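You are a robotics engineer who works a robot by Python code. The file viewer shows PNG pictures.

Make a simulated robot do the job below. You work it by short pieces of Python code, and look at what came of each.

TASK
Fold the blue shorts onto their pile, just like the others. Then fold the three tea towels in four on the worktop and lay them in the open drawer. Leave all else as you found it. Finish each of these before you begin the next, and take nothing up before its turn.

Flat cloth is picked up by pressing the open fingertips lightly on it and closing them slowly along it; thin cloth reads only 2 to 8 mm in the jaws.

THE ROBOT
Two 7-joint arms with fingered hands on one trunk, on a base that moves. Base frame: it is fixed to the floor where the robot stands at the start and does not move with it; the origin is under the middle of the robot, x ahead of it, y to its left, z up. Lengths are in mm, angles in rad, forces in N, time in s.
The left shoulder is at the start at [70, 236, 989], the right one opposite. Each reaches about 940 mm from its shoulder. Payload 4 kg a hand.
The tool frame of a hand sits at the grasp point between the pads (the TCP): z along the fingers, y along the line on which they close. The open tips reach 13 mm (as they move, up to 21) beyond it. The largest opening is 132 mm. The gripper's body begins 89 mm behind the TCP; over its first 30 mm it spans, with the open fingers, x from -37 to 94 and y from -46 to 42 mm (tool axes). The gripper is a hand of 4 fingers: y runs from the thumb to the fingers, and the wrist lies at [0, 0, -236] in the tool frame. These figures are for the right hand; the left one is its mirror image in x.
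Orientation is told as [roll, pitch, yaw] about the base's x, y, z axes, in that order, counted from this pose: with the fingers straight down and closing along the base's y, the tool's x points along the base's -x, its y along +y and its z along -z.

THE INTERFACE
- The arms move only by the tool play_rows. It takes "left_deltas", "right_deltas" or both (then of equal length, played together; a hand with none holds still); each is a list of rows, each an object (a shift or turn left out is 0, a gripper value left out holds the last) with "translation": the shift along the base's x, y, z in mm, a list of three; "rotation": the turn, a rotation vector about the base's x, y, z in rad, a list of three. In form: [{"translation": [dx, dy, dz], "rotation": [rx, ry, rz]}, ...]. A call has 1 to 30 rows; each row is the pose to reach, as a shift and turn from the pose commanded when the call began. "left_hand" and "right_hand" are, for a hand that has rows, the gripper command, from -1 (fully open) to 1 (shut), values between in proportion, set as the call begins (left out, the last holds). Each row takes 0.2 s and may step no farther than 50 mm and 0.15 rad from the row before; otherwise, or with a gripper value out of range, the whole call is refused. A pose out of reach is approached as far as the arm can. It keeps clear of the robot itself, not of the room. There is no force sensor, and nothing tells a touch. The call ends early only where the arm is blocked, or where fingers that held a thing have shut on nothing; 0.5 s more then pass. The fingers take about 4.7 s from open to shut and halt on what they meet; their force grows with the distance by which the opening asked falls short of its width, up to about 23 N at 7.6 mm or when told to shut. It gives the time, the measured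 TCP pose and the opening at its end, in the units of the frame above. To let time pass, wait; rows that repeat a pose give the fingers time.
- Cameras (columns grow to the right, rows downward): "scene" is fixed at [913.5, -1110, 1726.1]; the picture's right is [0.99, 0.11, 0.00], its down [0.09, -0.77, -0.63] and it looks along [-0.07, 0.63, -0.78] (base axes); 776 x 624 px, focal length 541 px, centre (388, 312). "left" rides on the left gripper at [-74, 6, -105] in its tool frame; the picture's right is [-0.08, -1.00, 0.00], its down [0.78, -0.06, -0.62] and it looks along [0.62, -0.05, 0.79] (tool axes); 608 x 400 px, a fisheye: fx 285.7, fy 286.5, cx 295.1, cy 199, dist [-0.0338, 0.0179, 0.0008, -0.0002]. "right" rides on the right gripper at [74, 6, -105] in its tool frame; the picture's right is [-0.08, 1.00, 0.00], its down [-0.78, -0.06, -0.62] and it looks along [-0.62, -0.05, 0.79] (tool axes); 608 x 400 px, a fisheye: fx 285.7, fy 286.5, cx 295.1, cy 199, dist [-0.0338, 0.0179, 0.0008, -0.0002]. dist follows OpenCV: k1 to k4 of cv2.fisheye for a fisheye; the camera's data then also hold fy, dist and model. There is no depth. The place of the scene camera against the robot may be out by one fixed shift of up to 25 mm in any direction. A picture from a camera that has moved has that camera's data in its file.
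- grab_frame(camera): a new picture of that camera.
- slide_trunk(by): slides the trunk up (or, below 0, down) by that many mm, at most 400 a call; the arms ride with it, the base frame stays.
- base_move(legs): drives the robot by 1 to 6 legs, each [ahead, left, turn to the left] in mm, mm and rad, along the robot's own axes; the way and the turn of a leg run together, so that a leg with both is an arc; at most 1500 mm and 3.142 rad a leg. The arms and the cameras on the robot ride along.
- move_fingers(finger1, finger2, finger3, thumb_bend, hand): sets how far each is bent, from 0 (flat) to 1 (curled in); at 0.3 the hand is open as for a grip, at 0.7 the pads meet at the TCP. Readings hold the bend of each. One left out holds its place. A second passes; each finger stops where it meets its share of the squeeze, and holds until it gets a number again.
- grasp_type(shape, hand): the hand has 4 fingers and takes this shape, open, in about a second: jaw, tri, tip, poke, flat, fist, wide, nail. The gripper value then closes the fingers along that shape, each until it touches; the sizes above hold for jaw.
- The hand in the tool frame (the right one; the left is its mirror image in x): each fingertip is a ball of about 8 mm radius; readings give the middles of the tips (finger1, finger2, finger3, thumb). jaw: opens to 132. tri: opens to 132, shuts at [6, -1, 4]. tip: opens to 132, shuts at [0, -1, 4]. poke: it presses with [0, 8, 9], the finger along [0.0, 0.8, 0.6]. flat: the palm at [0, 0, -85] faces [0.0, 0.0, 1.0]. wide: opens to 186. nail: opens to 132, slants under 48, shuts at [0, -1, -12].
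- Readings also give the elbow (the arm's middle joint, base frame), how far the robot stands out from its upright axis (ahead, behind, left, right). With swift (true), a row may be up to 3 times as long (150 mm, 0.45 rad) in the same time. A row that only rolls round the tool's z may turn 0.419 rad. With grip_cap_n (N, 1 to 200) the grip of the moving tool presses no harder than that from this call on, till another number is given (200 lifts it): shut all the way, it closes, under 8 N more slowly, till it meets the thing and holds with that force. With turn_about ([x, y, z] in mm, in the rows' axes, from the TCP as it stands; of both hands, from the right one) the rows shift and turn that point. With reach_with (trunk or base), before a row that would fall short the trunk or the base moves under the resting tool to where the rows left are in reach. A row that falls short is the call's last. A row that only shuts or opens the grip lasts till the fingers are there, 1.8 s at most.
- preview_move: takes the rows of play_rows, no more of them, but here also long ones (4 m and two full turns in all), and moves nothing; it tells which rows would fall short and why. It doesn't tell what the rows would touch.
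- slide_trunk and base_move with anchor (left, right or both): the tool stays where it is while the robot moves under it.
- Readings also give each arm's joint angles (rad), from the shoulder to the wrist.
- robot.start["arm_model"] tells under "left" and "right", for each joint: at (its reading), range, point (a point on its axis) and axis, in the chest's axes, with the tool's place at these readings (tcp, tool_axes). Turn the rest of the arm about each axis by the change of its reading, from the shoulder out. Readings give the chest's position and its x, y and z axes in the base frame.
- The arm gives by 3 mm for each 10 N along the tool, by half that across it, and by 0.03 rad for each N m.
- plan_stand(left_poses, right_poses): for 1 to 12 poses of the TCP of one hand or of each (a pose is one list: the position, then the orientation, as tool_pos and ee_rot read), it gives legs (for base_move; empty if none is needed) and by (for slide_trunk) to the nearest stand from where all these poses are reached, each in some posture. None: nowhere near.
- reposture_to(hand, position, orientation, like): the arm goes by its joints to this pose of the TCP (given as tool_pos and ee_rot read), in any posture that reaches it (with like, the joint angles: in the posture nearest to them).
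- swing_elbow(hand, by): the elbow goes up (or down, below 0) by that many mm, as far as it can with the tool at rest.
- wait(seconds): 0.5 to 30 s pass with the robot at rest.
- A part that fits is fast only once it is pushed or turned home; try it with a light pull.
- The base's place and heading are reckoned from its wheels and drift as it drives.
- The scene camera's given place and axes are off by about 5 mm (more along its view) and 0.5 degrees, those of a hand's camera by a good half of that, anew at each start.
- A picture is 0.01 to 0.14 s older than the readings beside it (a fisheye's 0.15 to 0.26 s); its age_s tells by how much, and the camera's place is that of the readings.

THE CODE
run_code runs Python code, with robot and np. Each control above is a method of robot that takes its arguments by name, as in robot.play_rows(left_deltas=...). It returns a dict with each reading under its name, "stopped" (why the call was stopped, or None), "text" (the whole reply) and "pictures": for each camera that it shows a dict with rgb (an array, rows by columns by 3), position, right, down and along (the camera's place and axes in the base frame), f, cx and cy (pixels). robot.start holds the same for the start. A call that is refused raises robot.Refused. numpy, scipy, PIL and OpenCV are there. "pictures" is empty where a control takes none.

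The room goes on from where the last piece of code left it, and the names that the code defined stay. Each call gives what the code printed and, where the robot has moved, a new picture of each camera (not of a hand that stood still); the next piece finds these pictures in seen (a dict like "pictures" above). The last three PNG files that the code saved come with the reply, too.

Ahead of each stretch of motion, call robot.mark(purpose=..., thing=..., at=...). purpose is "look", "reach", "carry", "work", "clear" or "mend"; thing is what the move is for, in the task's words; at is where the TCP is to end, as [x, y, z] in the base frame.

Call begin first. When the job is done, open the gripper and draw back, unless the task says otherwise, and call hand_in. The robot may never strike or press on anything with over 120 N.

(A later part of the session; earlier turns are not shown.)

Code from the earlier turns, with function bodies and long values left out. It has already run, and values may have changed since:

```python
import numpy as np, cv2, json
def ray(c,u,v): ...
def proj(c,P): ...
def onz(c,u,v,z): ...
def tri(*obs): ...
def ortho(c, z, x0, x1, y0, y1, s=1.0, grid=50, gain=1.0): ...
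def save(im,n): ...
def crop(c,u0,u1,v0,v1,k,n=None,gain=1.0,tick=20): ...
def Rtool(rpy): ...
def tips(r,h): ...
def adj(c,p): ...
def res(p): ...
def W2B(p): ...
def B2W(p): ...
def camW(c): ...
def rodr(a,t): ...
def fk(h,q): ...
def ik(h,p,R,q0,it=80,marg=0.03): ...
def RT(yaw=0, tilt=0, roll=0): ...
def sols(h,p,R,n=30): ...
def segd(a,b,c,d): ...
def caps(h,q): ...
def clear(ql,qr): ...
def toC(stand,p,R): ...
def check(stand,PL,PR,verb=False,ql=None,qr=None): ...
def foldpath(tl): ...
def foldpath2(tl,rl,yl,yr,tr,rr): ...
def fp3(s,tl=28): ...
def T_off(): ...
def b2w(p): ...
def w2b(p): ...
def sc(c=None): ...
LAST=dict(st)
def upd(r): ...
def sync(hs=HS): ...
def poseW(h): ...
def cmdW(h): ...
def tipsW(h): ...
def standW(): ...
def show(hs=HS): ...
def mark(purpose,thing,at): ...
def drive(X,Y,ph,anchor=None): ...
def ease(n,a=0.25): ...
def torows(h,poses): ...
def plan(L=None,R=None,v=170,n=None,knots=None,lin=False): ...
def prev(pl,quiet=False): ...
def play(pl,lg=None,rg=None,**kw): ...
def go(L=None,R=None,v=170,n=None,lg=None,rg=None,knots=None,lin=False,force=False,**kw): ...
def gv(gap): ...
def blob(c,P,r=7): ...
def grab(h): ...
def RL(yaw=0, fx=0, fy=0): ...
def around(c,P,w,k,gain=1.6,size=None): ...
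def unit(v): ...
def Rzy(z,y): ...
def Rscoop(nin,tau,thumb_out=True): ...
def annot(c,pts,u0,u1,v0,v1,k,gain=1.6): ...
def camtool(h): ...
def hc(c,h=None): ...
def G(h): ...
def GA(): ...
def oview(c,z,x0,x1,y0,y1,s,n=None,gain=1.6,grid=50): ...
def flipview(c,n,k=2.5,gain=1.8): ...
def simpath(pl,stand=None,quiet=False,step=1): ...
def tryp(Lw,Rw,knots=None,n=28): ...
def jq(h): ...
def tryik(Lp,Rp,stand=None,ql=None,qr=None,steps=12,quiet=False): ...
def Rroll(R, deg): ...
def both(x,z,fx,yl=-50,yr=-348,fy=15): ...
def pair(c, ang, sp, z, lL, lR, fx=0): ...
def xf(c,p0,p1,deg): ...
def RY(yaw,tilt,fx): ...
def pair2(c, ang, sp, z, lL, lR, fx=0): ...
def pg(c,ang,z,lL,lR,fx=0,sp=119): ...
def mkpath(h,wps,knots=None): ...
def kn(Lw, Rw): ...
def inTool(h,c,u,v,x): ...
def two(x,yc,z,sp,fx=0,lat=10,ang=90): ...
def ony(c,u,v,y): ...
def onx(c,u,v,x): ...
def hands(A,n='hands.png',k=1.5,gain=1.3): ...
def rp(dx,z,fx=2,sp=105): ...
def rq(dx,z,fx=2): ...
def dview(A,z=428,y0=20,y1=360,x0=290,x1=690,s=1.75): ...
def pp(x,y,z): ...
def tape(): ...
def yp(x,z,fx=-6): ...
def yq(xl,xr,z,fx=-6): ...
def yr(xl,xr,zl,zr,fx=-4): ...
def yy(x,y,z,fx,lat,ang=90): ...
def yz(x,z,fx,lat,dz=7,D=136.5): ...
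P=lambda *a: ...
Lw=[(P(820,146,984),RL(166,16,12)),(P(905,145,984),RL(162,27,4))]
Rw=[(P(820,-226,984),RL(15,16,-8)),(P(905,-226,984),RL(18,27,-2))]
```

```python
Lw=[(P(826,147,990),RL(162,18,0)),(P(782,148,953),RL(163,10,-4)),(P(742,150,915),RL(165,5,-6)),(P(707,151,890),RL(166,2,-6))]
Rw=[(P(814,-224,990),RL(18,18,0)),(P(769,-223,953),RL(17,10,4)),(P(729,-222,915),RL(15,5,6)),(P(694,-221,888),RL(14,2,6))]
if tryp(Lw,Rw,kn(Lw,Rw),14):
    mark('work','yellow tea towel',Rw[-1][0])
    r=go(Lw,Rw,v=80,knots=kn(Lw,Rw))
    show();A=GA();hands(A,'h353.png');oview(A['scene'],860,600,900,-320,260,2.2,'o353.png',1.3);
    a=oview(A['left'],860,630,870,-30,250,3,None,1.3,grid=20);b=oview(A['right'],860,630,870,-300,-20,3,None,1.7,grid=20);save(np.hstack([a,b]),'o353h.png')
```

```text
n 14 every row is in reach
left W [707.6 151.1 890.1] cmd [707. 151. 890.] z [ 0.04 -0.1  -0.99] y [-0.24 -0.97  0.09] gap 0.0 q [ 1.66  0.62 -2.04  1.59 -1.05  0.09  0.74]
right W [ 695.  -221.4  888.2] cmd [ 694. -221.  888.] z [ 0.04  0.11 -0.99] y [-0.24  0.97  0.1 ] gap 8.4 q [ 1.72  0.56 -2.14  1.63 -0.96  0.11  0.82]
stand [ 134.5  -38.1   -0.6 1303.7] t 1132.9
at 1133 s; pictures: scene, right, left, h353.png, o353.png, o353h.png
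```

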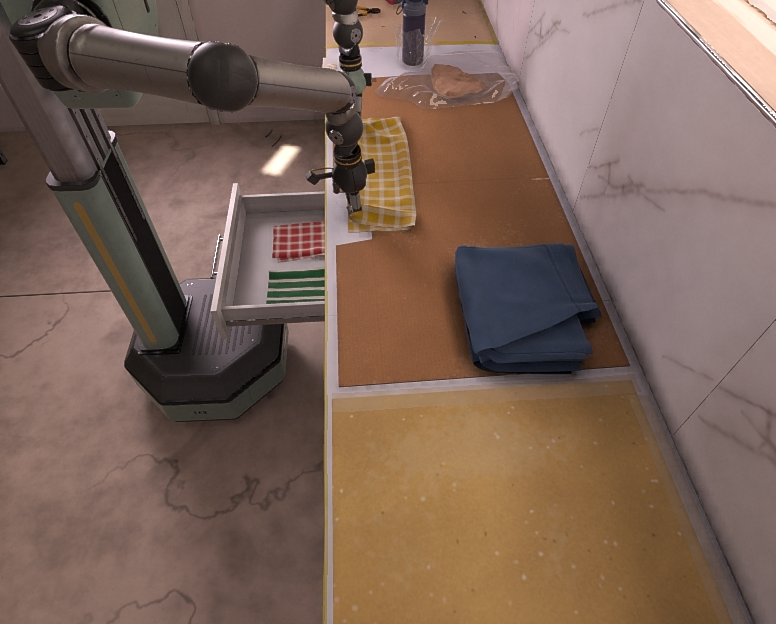

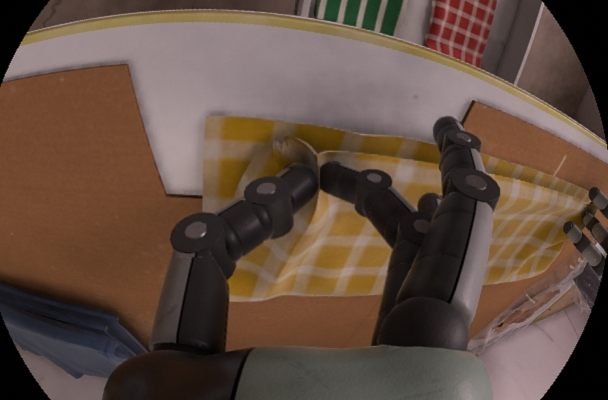

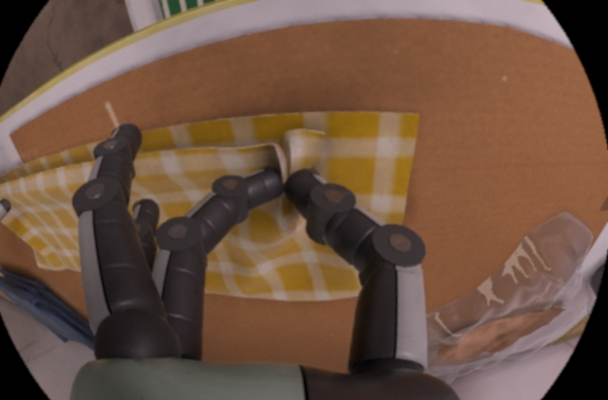

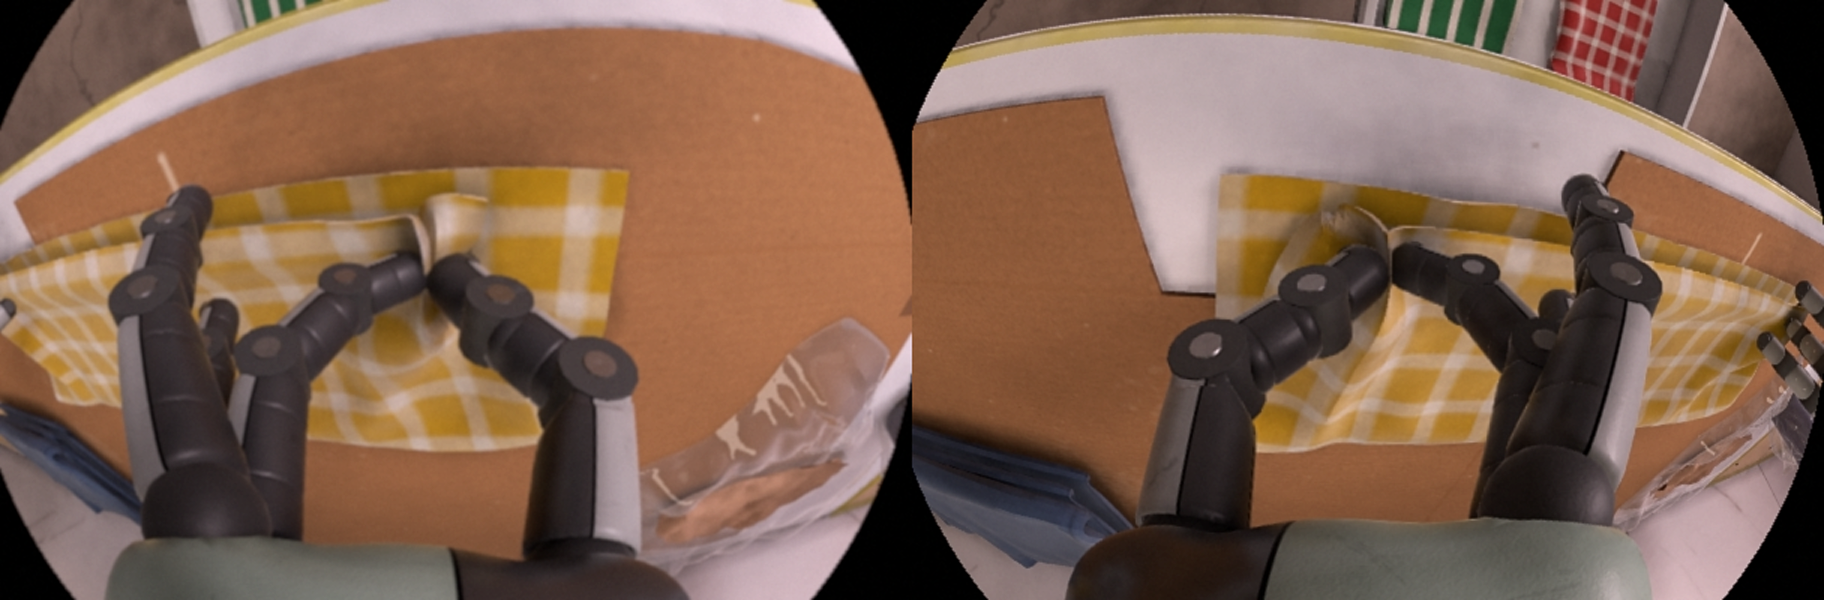

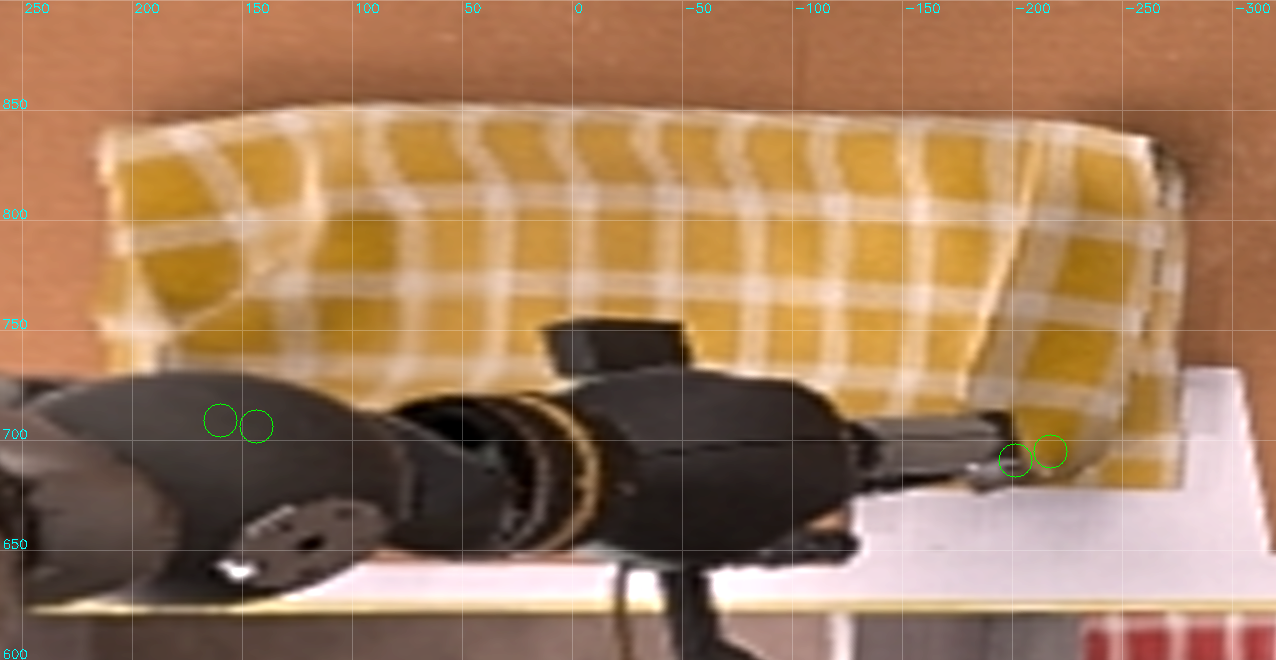

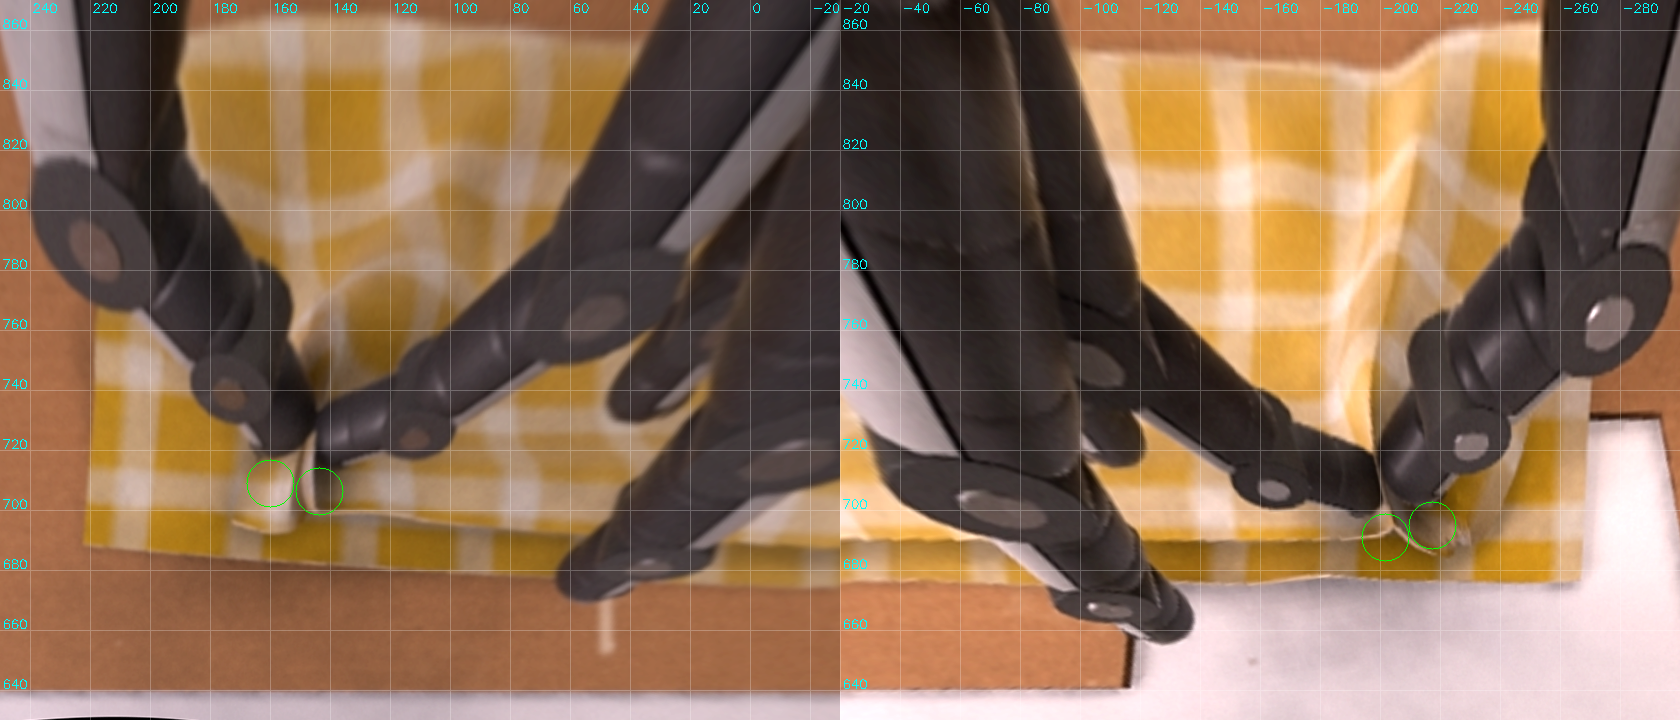

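```python
Lw=[(P(705,152,880),RL(168,0,-3))];Rw=[(P(692,-221,877),RL(12,0,3))]
mark('work','yellow tea towel',Rw[-1][0])
r=go(Lw,Rw,n=3)
mark('clear','yellow tea towel',P(690,-200,970))
pl={'left':[(Lw[0][0]+P(0,14*s,0),Lw[0][1]) for s in (0,0,0.2,0.4,0.6,0.8,1,1)],'right':[(Rw[0][0]+P(0,-12*s,0),Rw[0][1]) for s in (0,0,0.2,0.4,0.6,0.8,1,1)]}
r=play(pl,lg=gv(44),rg=gv(44))
Lw=[(P(704,168,915),RL(168,0,-3)),(P(700,160,985),RL(165,3,-6))];Rw=[(P(691,-235,912),RL(12,0,3)),(P(680,-235,985),RL(12,3,8))]
r=go(Lw,Rw,v=130,knots=kn(Lw,Rw))
show();A=GA();hands(A,'h354.png');oview(A['scene'],860,600,900,-320,260,2.2,'o354.png',1.3);
a=oview(A['left'],860,630,890,-50,250,2.8,None,1.3,grid=20);b=oview(A['right'],860,630,890,-300,0,2.8,None,1.7,grid=20);save(np.hstack([a,b]),'o354h.png')
```

```text
left W [699.9 159.5 985.7] cmd [700. 160. 985.] z [ 0.05 -0.1  -0.99] y [-0.26 -0.96  0.08] gap 45.1 q [ 1.85  0.7  -2.    1.73 -1.17  0.18  0.78]
right W [ 680.4 -236.1  985.2] cmd [ 680. -235.  985.] z [ 0.05  0.14 -0.99] y [-0.2   0.97  0.13] gap 44.0 q [ 1.9   0.69 -2.07  1.8  -1.08  0.2   0.89]
stand [ 134.5  -38.1   -0.6 1303.4] t 1137.6
at 1138 s; pictures: scene, right, left, h354.png, o354.png, o354h.png
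```

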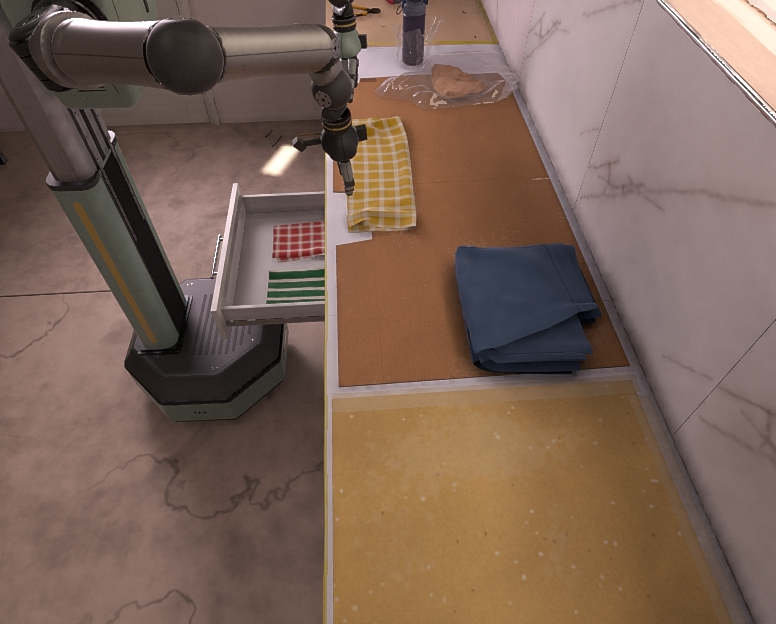

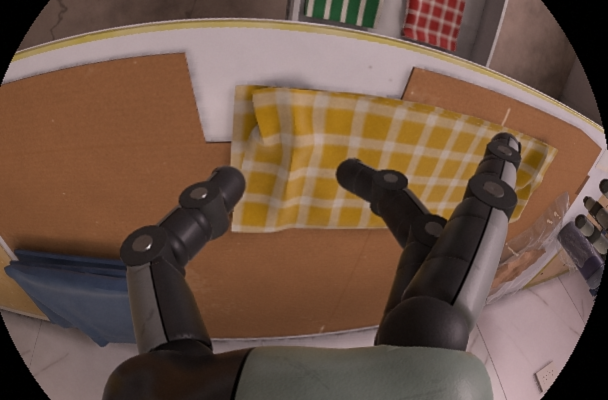

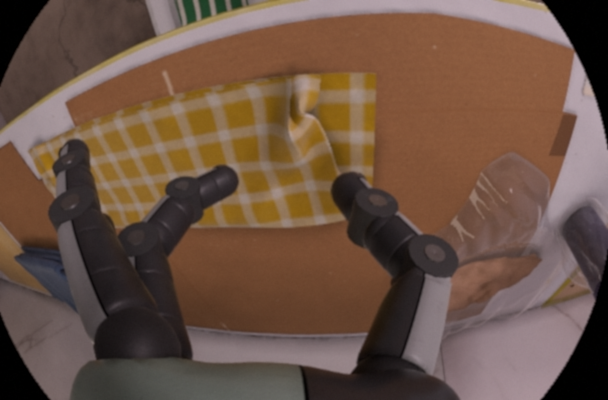

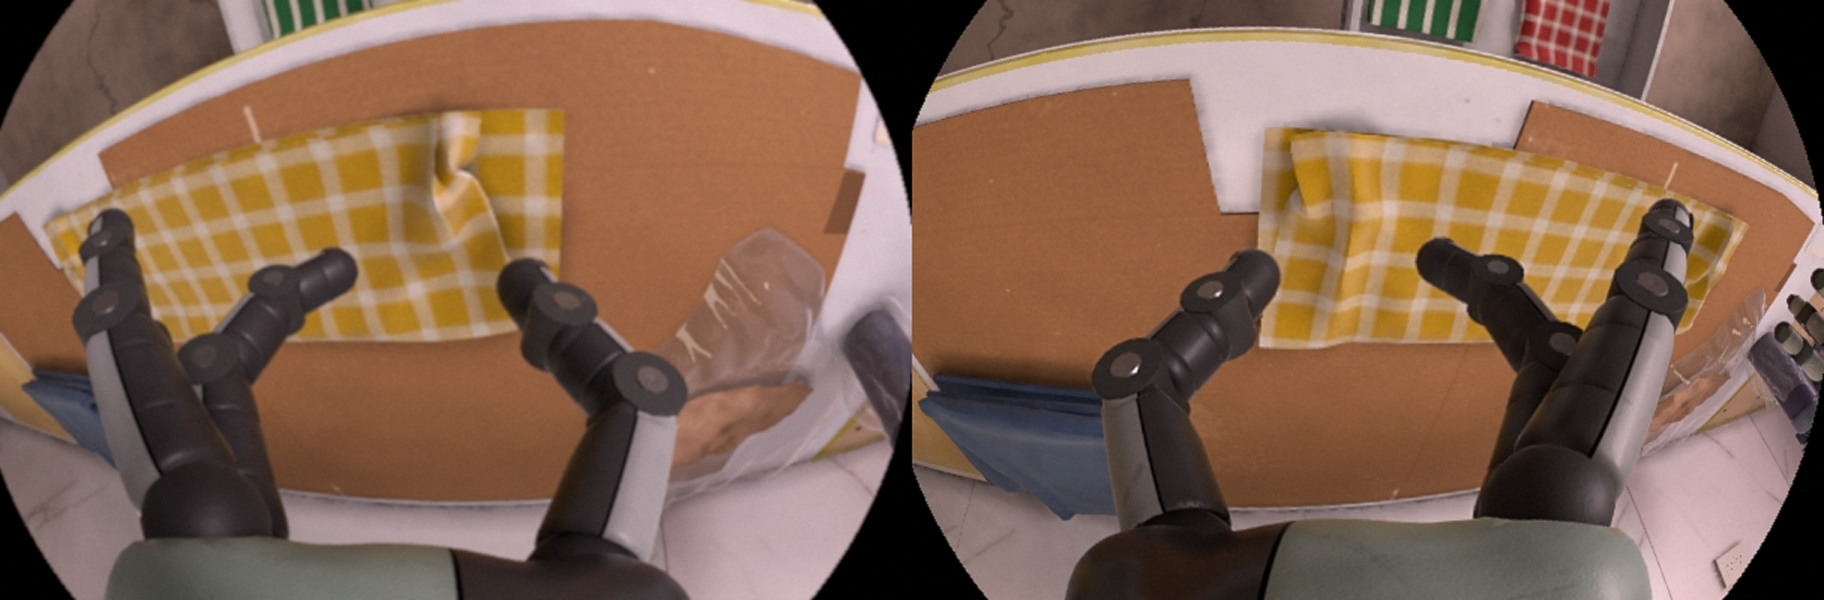

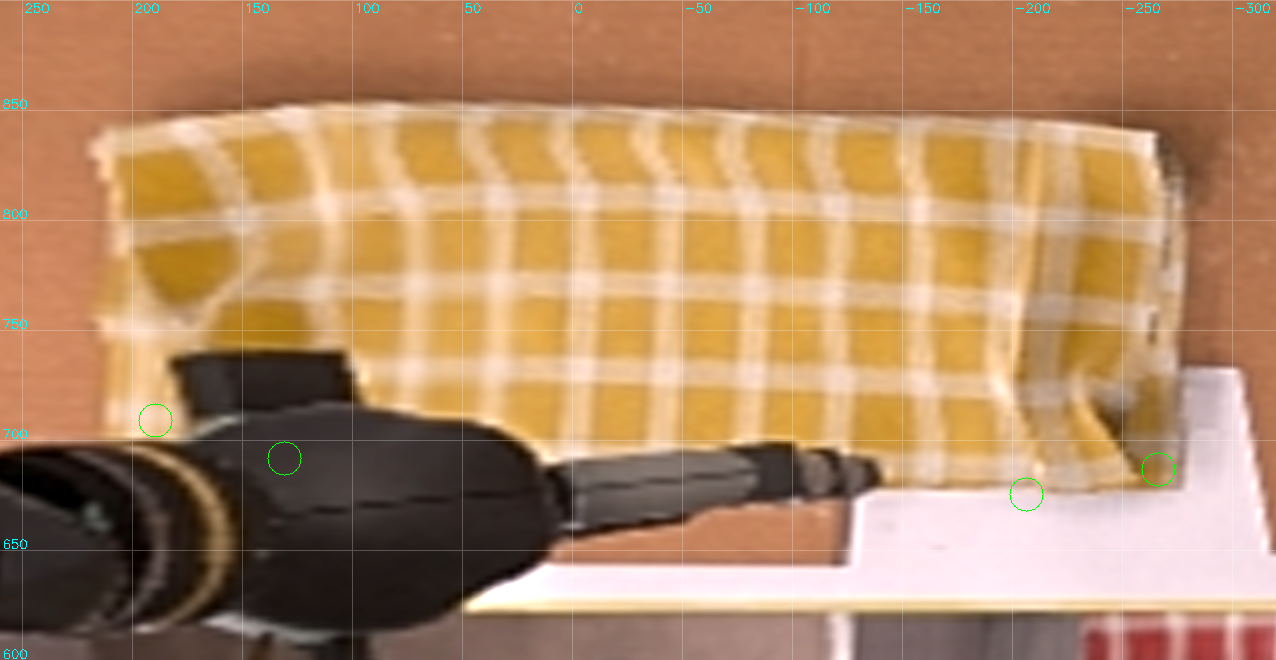

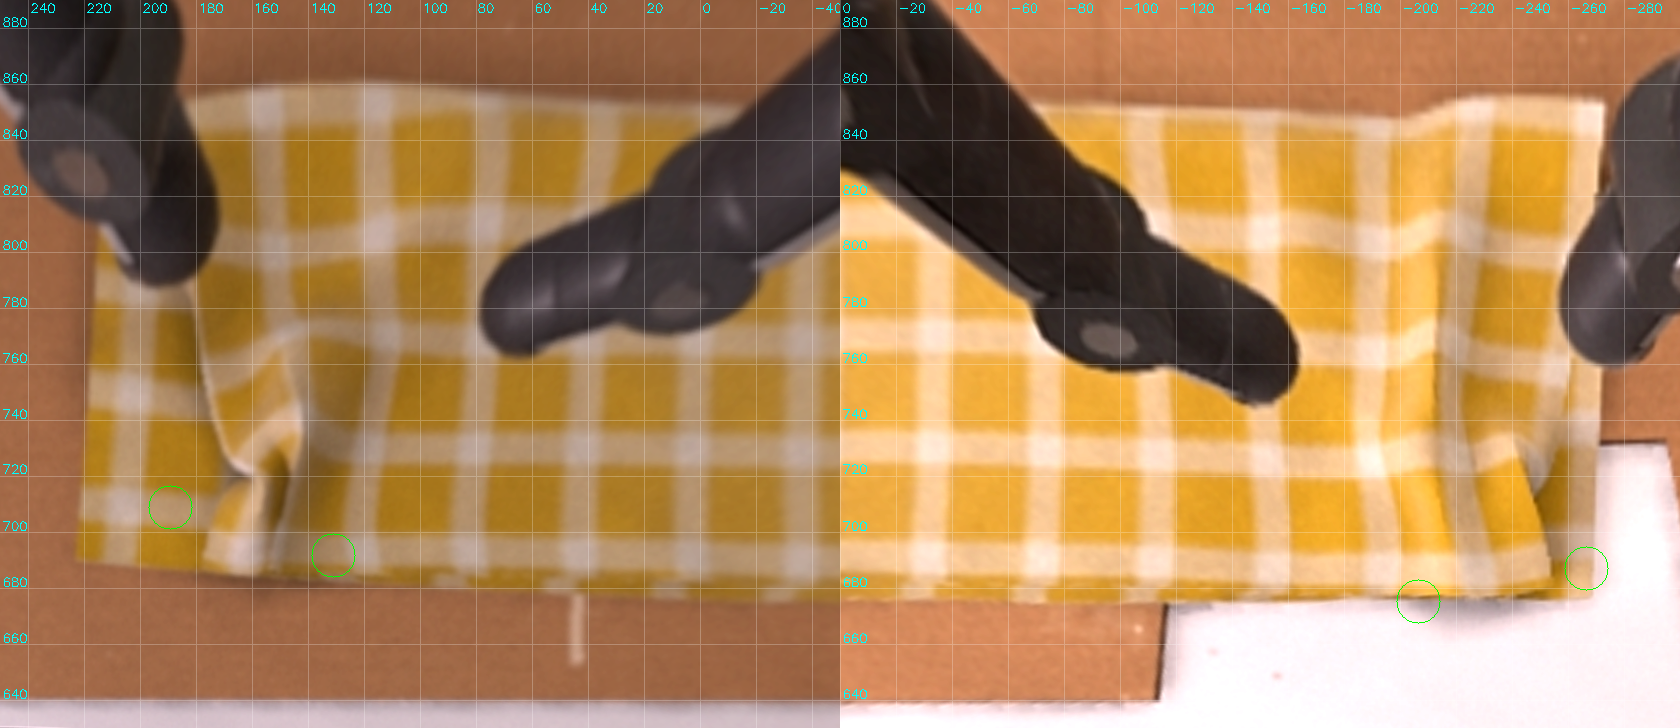

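```python
st=standW();print(st)
for X in (134.5,200,240):
  for ang,lL,lR in ((0,2,12),(0,-4,14),(180,12,2)):
    l,r_=pair2((763,-25),ang,121,872,lL,lR)
    print(X,ang,lL,lR,end=' ')
    tryik([l],[r_],stand=np.array([X,st[1],st[2],st[3]]))
```

```text
[ 134.50440651  -38.09584775   -0.5824217  1303.4       ]
134.5 0 2 12 [np.float64(23.6), np.float64(0.1)] clr -78 [ 1.43 -0.33 -2.54  0.26 -1.06  0.87 -2.23] [ 1.61  0.03 -2.06  1.4  -1.06 -0.08  1.37]
134.5 0 -4 14 [np.float64(0.2), np.float64(0.1)] clr -53 [ 1.56 -0.25 -2.54  0.59 -0.85  0.68 -1.99] [ 1.61  0.04 -2.06  1.43 -1.05 -0.13  1.39]
134.5 180 12 2 [np.float64(0.0), np.float64(35.3)] clr -68 [ 1.58  0.15 -2.    1.47 -1.1  -0.15  1.33] [ 1.47 -0.36 -2.54  0.35 -0.97  0.85 -2.1 ]
200 0 2 12 [np.float64(0.0), np.float64(0.1)] clr -13 [ 1.71 -0.16 -2.54  1.   -0.73  0.64 -1.77] [ 1.62  0.07 -2.04  1.64 -1.1  -0.19  1.55]
200 0 -4 14 [np.float64(0.0), np.float64(0.1)] clr -12 [ 1.77 -0.13 -2.54  1.16 -0.66  0.47 -1.68] [ 1.62  0.07 -2.05  1.67 -1.1  -0.24  1.58]
200 180 12 2 [np.float64(0.1), np.float64(0.2)] clr -23 [ 1.58  0.19 -1.99  1.71 -1.14 -0.25  1.52] [ 1.67 -0.26 -2.54  0.87 -0.77  0.69 -1.79]
240 0 2 12 [np.float64(0.2), np.float64(0.0)] clr 6 [ 1.78 -0.11 -2.5   1.23 -0.7   0.52 -1.67] [ 1.62  0.07 -2.04  1.77 -1.13 -0.25  1.67]
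240 0 -4 14 [np.float64(0.0), np.float64(0.0)] clr 3 [ 1.81 -0.07 -2.46  1.35 -0.7   0.34 -1.63] [ 1.62  0.07 -2.04  1.79 -1.13 -0.29  1.7 ]
240 180 12 2 [np.float64(0.0), np.float64(0.0)] clr -4 [ 1.58  0.19 -1.99  1.84 -1.17 -0.3   1.64] [ 1.78 -0.21 -2.54  1.15 -0.66  0.58 -1.62]
at 1138 s; pictures: none, as the robot has not moved
```

```python
res=[]
for ang in (0,180):
  for ph in (0,-20,-35,20,35):
    for X in (180,220):
      for Y in (-350,-250,-150,-50,50,150,250):
        l,r_=pair2((763,-25),ang,121,872,*((4,10) if ang==0 else (10,4)))
        s_=np.array([X,Y,ph,1303.])
        ql,el=ik('left',*toC(s_,l[0],l[1]),jq('left'),it=120);qr,er=ik('right',*toC(s_,r_[0],r_[1]),jq('right'),it=120)
        if el<1 and er<1: res.append((round(clear(ql,qr)),ang,ph,X,Y,round(min(ql[3],qr[3]),2),round(min(ql[2],qr[2]),2)))
res.sort(reverse=True)
for x in res[:12]: print(x)
print([x for x in res if x[2]==0][:8]);print([x for x in res if x[2]==-20][:8])
```

```text
(49, 180, 35, 220, -150, np.float64(1.32), np.float64(-2.54))
(49, 0, -35, 220, 150, np.float64(1.35), np.float64(-2.48))
(49, 0, -35, 220, 50, np.float64(1.24), np.float64(-2.48))
(43, 0, -20, 220, -50, np.float64(1.32), np.float64(-2.51))
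(42, 180, 35, 180, -150, np.float64(1.1), np.float64(-2.54))
(38, 180, 35, 220, -250, np.float64(1.2), np.float64(-2.54))
(37, 0, -35, 180, 150, np.float64(1.17), np.float64(-2.53))
(34, 180, 20, 220, -50, np.float64(1.43), np.float64(-2.54))
(32, 0, -20, 220, 50, np.float64(1.32), np.float64(-2.49))
(30, 0, -35, 220, 250, np.float64(0.97), np.float64(-2.54))
(25, 180, 35, 180, -250, np.float64(0.99), np.float64(-2.54))
(22, 180, 20, 180, -50, np.float64(1.24), np.float64(-2.53))
[(4, 180, 0, 220, 150, np.float64(1.15), np.float64(-2.53)), (3, 0, 0, 220, -150, np.float64(1.25), np.float64(-2.54)), (-4, 180, 0, 220, 50, np.float64(1.18), np.float64(-2.53)), (-7, 0, 0, 220, -50, np.float64(1.09), np.float64(-2.54)), (-17, 180, 0, 220, -50, np.float64(0.94), np.float64(-2.54)), (-19, 0, 0, 180, -150, np.float64(0.99), np.float64(-2.54)), (-25, 180, 0, 180, 150, np.float64(0.92), np.float64(-2.53)), (-27, 180, 0, 180, 50, np.float64(0.9), np.float64(-2.54))]
[(43, 0, -20, 220, -50, np.float64(1.32), np.float64(-2.51)), (32, 0, -20, 220, 50, np.float64(1.32), np.float64(-2.49)), (21, 0, -20, 180, -50, np.float64(1.07), np.float64(-2.54)), (17, 0, -20, 180, 50, np.float64(1.13), np.float64(-2.54)), (16, 0, -20, 220, 150, np.float64(0.99), np.float64(-2.54)), (-9, 0, -20, 180, 150, np.float64(0.64), np.float64(-2.54)), (-49, 180, -20, 220, 150, np.float64(0.07), np.float64(-1.96)), (-73, 180, -20, 220, 250, np.float64(0.07), np.float64(-1.96))]
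at 1138 s; pictures: none, as the robot has not moved
```

```python
print({k:v for k,v in LAST.items() if k not in('pictures','text') and ('ahead' in str(k) or 'stand' in str(k) or 'out' in str(k) or 'chest' in str(k))})
S_=A['scene']
for u,v in((188,297),(186,335),(140,343),(160,250),(100,175),(48,182)):
    print((u,v),[ony(S_,u,v,y).round(0) for y in(-130,-100,30)])
for ph,X,Y in ((-20,220,-50),(-30,220,0),(-35,220,50),(-35,220,100),(-45,220,100),(-45,220,170),(-45,200,130),(-55,220,200)):
    out=[]
    for lL,lR in((4,10),(8,14),(12,16),(0,18)):
        l,r_=pair2((763,-25),0,121,872,lL,lR);s_=np.array([X,Y,ph,1303.])
        ql,el=ik('left',*toC(s_,l[0],l[1]),jq('left'),it=150);qr,er=ik('right',*toC(s_,r_[0],r_[1]),jq('right'),it=150)
        out.append((round(clear(ql,qr)),round(max(el,er))))
    print(ph,X,Y,out,ql.round(2),qr.round(2))
```

```text
{'stands out': [600.0, 290.0, 520.0, 520.0], 'chest position': [154.1, -14.5, 1303.4], 'chest axes': [[0.9858, 0.168, -0.0035], [-0.168, 0.9858, 0.0002], [0.0035, 0.0004, 1.0]], "left joints allow a turn about the tool's z of": [3.84, -2.269], "right joints allow a turn about the tool's z of": [2.269, -4.014]}
(188, 297) [array([ 178., -130.,  498.]), array([ 164., -100.,  464.]), array([102.,  30., 319.])]
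(186, 335) [array([ 119., -130.,  312.]), array([ 103., -100.,  273.]), array([ 34.,  30., 106.])]
(140, 343) [array([ -39., -130.,  283.]), array([ -59., -100.,  244.]), array([-147.,   30.,   73.])]
(160, 250) [array([ 159., -130.,  696.]), array([ 144., -100.,  668.]), array([ 80.,  30., 546.])]
(100, 175) [array([ 100., -130.,  946.]), array([  84., -100.,  925.]), array([ 13.,  30., 832.])]
(48, 182) [array([ -26., -130.,  933.]), array([ -46., -100.,  911.]), array([-132.,   30.,  817.])]
-20 220 -50 [(43, 0), (61, 0), (61, 0), (56, 0)] [ 1.86  0.43 -2.5   1.58 -0.77  0.25 -1.66] [ 1.59 -0.33 -2.02  1.45 -1.08 -0.24  1.44]
-30 220 0 [(46, 0), (61, 0), (61, 0), (56, 0)] [ 1.87  0.59 -2.49  1.66 -0.81  0.19 -1.59] [ 1.56 -0.37 -2.    1.4  -1.05 -0.23  1.26]
-35 220 50 [(49, 0), (61, 0), (61, 0), (56, 0)] [ 1.87  0.6  -2.48  1.65 -0.82  0.19 -1.52] [ 1.59 -0.35 -2.03  1.42 -0.98 -0.2   1.16]
-35 220 100 [(49, 0), (61, 0), (61, 0), (56, 0)] [ 1.84  0.46 -2.47  1.55 -0.8   0.26 -1.45] [ 1.6  -0.22 -2.04  1.49 -0.95 -0.21  1.1 ]
-45 220 100 [(56, 10), (61, 0), (61, 0), (56, 0)] [ 1.89  0.75 -2.49  1.7  -0.86  0.15 -1.47] [ 1.47 -0.37 -1.92  1.29 -1.05 -0.25  0.87]
-45 220 170 [(49, 0), (61, 0), (61, 0), (56, 0)] [ 1.84  0.56 -2.47  1.54 -0.82  0.25 -1.39] [ 1.6  -0.27 -2.06  1.37 -0.89 -0.12  0.88]
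-45 200 130 [(56, 9), (61, 0), (61, 0), (56, 0)] [ 1.86  0.66 -2.5   1.57 -0.83  0.23 -1.47] [ 1.53 -0.37 -2.    1.23 -0.96 -0.13  0.84]
-55 220 200 [(75, 30), (64, 5), (61, 0), (56, 0)] [ 1.87  0.77 -2.49  1.61 -0.86  0.19 -1.37] [ 1.44 -0.37 -1.88  1.14 -1.01 -0.17  0.55]
at 1138 s; pictures: none, as the robot has not moved
```

```python
for ph,X,Y in ((-20,195,-50),(-25,190,-30),(-25,190,20),(-30,185,0),(-30,185,50),(-35,180,50)):
  for zc in (1303,1230):
    out=[]
    for lL,lR in((4,14),(8,14),(10,16)):
        l,r_=pair2((763,-25),0,121,872,lL,lR);s_=np.array([X,Y,ph,zc])
        ql,el=ik('left',*toC(s_,l[0],l[1]),jq('left'),it=150);qr,er=ik('right',*toC(s_,r_[0],r_[1]),jq('right'),it=150)
        out.append((round(clear(ql,qr)),round(max(el,er))))
    print(ph,X,Y,zc,out,ql.round(2),qr.round(2))
```

```text
-20 195 -50 1303 [(49, 0), (54, 0), (61, 0)] [ 1.79  0.34 -2.54  1.28 -0.78  0.6  -1.79] [ 1.58 -0.36 -2.03  1.31 -1.06 -0.15  1.35]
-20 195 -50 1230 [(48, 0), (53, 0), (61, 0)] [ 1.95  0.37 -2.53  1.38 -0.86  0.66 -1.79] [ 1.74 -0.33 -1.94  1.42 -1.13 -0.05  1.41]
-25 190 -30 1303 [(48, 0), (55, 0), (61, 0)] [ 1.8   0.43 -2.54  1.33 -0.79  0.57 -1.77] [ 1.48 -0.37 -1.92  1.22 -1.14 -0.23  1.17]
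-25 190 -30 1230 [(52, 0), (57, 0), (61, 0)] [ 1.96  0.47 -2.52  1.42 -0.89  0.62 -1.78] [ 1.72 -0.37 -1.92  1.35 -1.13 -0.05  1.31]
-25 190 20 1303 [(51, 0), (58, 0), (61, 0)] [ 1.77  0.31 -2.54  1.23 -0.77  0.63 -1.7 ] [ 1.59 -0.28 -2.04  1.37 -1.01 -0.15  1.23]
-25 190 20 1230 [(51, 0), (57, 0), (61, 0)] [ 1.92  0.34 -2.51  1.33 -0.86  0.68 -1.71] [ 1.75 -0.25 -1.95  1.47 -1.09 -0.05  1.29]
-30 185 0 1303 [(48, 0), (56, 0), (61, 0)] [ 1.81  0.5  -2.54  1.35 -0.8   0.55 -1.73] [ 1.38 -0.37 -1.79  1.14 -1.2  -0.33  0.97]
-30 185 0 1230 [(48, 0), (55, 0), (61, 0)] [ 1.96  0.54 -2.51  1.43 -0.91  0.6  -1.75] [ 1.61 -0.37 -1.81  1.27 -1.22 -0.14  1.13]
-30 185 50 1303 [(56, 0), (61, 0), (61, 0)] [ 1.78  0.38 -2.54  1.25 -0.77  0.61 -1.66] [ 1.59 -0.31 -2.05  1.31 -0.99 -0.11  1.13]
-30 185 50 1230 [(56, 0), (61, 0), (61, 0)] [ 1.93  0.41 -2.51  1.34 -0.88  0.66 -1.68] [ 1.75 -0.28 -1.96  1.41 -1.06 -0.02  1.19]
-35 180 50 1303 [(55, 0), (61, 0), (61, 0)] [ 1.8   0.52 -2.54  1.32 -0.8   0.56 -1.68] [ 1.43 -0.37 -1.86  1.14 -1.13 -0.24  0.89]
-35 180 50 1230 [(56, 0), (61, 0), (61, 0)] [ 1.96  0.56 -2.51  1.41 -0.92  0.61 -1.7 ] [ 1.67 -0.37 -1.88  1.27 -1.12 -0.05  1.06]
at 1138 s; pictures: none, as the robot has not moved
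```

```python
mark('reach','yellow tea towel',P(703,-21,905))
r=drive(187,30,-28);show()
yc=-21
lp,rp=pair2((763.5,yc),0,121,905,8,14)
L0,R0=cmdW('left'),cmdW('right')
Lw=[(P(805,-40,985),RL(90,0,-4)),(P(825,-25,960),RT(35,-6,0)),lp]
Rw=[(P(625,-260,985),RT(-8,8,5)),(P(675,-90,955),RT(0,14,2)),rp]
print(tryp(Lw,Rw,kn(Lw,Rw),22))
```

```text
left W [781.2 -58.2 984.8] cmd [781.2 -58.2 984.8] z [ 0.   -0.11 -0.99] y [-0.68 -0.73  0.08] gap 45.1 q [ 1.85  0.7  -2.    1.73 -1.17  0.18  0.78]
right W [ 580.8 -400.1  984.4] cmd [ 580.8 -400.1  984.4] z [ 0.11  0.1  -0.99] y [0.27 0.95 0.13] gap 44.0 q [ 1.9   0.69 -2.07  1.8  -1.08  0.2   0.89]
stand [ 189.1   27.3  -28.4 1303.6] t 1139.8
n 22 every row is in reach
True
at 1140 s; pictures: scene, right, left
```

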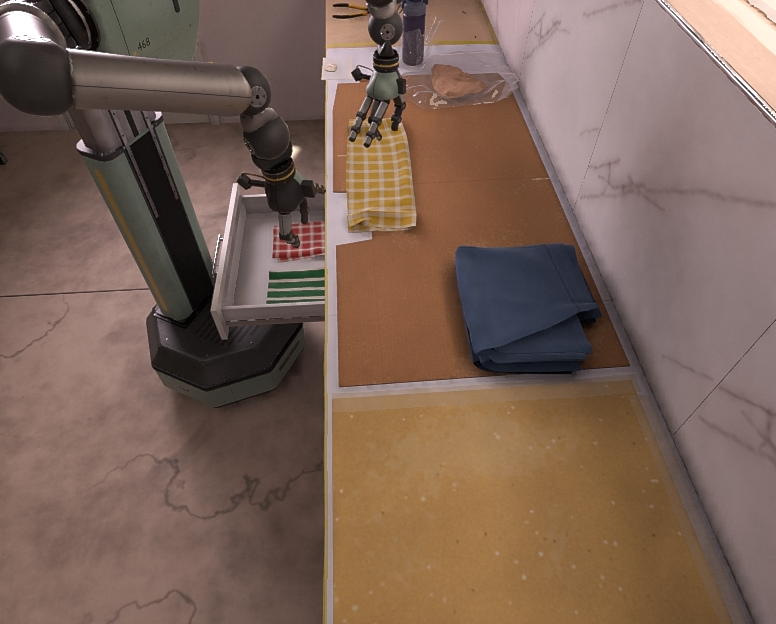

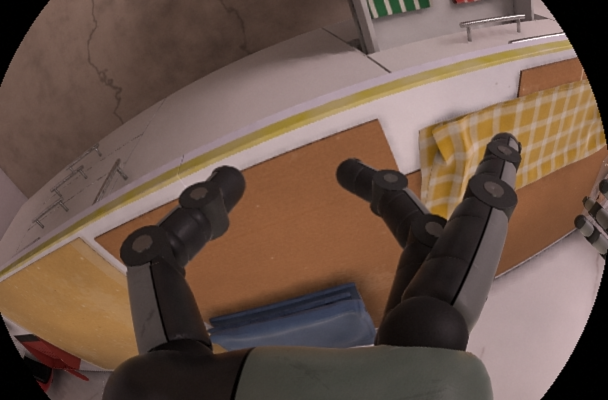

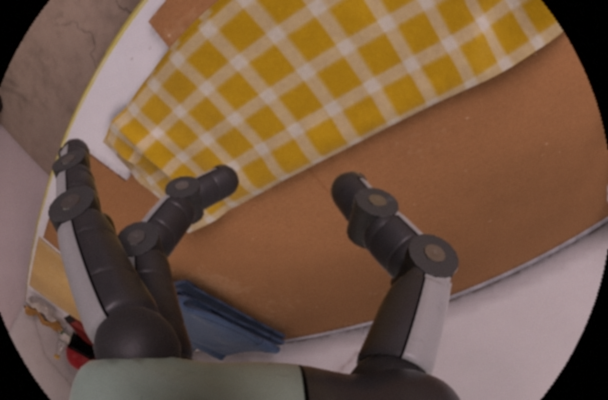

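```python
r=go(Lw,Rw,v=150,knots=kn(Lw,Rw),lg=gv(68),rg=gv(68))
show();A=GA();hands(A,'h355.png')
a=oview(A['left'],860,640,900,-140,100,3.2,None,1.3,grid=20);b=oview(A['right'],860,640,900,-140,100,3.2,None,1.7,grid=20);save(np.hstack([a,b]),'o355h.png');print(tipsW('left').round(1),tipsW('right').round(1))
```

```text
left W [824.  -20.4 905.4] cmd [824. -21. 905.] z [-0.14  0.   -0.99] y [-0.  1.  0.] gap 66.7 q [ 1.73  0.55 -2.17  1.33 -1.14  0.38 -1.86]
right W [702.6 -21.  905.2] cmd [703. -21. 905.] z [ 0.24  0.   -0.97] y [-0.  1.  0.] gap 67.2 q [ 1.63 -0.32 -1.96  1.34 -1.09 -0.08  1.18]
stand [ 189.2   27.4  -28.4 1303.7] t 1148.0
[[847.9  81.7 913.9]
 [822.7  20.3 900.8]
 [802.   81.2 920.4]
 [823.6 -63.  901.7]] [[677.2  82.3 912. ]
 [704.   20.5 900.3]
 [722.1  80.5 923.5]
 [703.5 -63.8 901.3]]
at 1148 s; pictures: scene, right, left, h355.png, o355h.png
```

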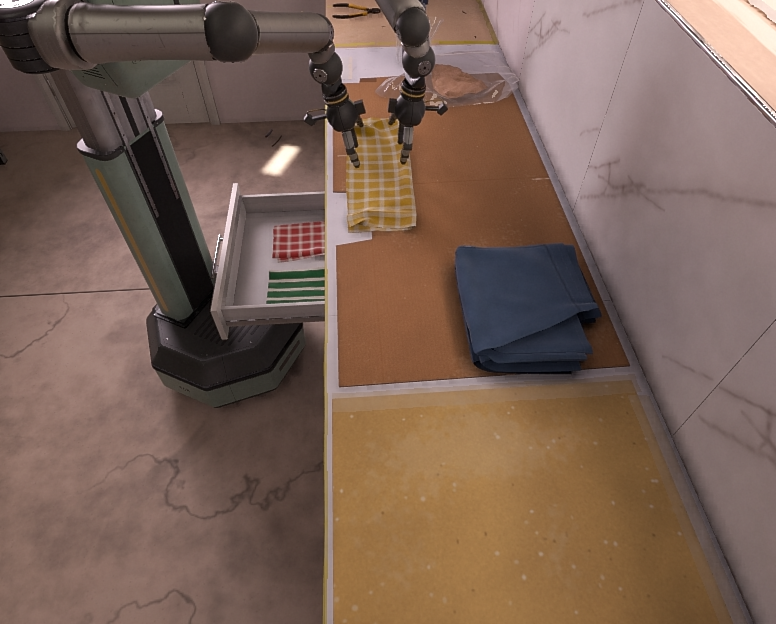

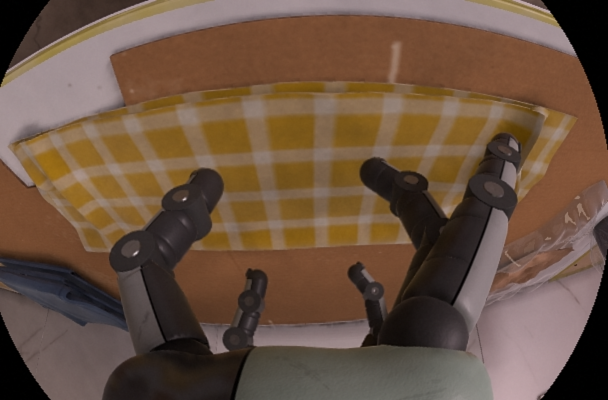

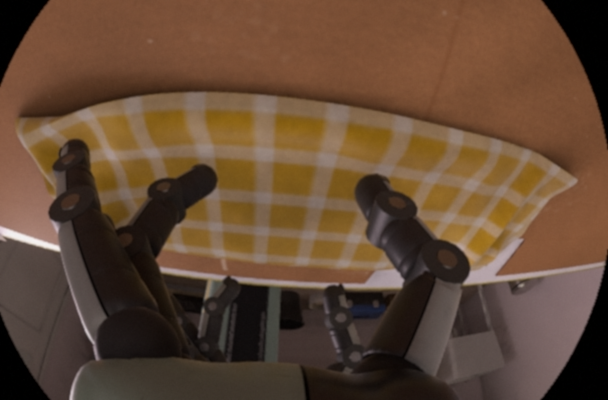

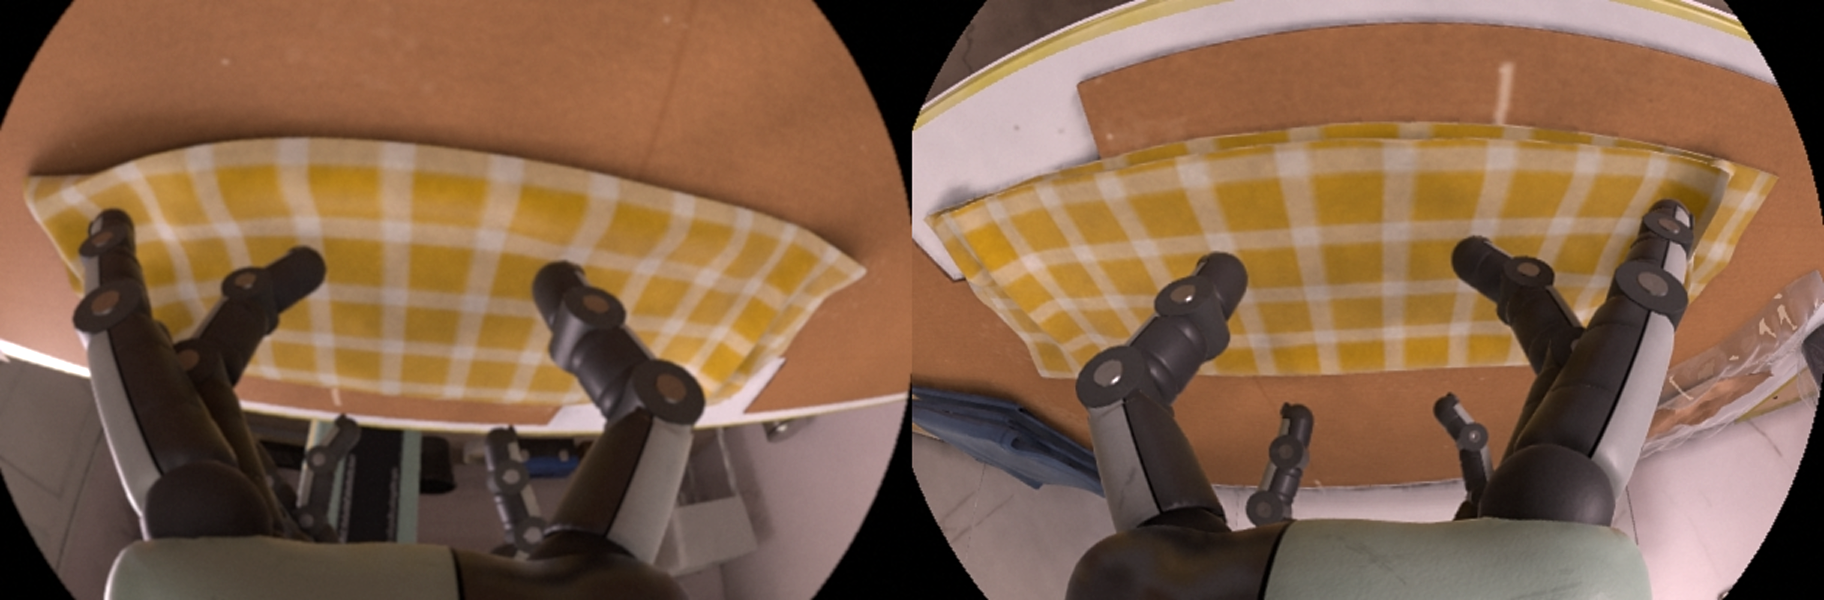

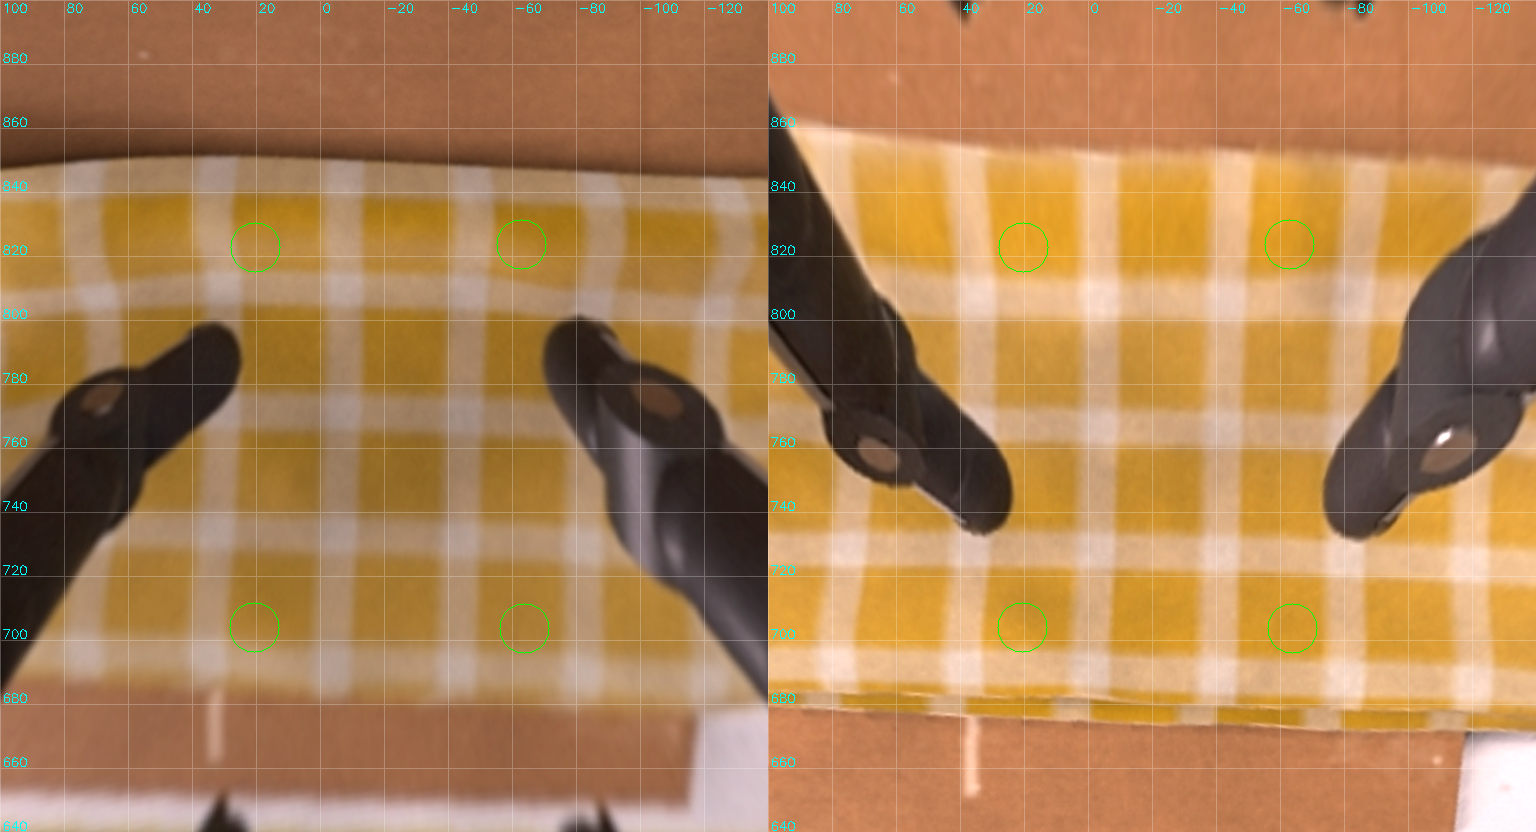

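```python
show()
A=GA()
hands(A,'h356.png')
print(yc)
```

```text
left W [824.  -20.4 905.4] cmd [824. -21. 905.] z [-0.14  0.   -0.99] y [-0.  1.  0.] gap 66.7 q [ 1.73  0.55 -2.17  1.33 -1.14  0.38 -1.86]
right W [702.6 -21.  905.2] cmd [703. -21. 905.] z [ 0.24  0.   -0.97] y [-0.  1.  0.] gap 67.2 q [ 1.63 -0.32 -1.96  1.34 -1.09 -0.08  1.18]
stand [ 189.2   27.4  -28.4 1303.7] t 1148.0
-21
at 1148 s; pictures: h356.png
```

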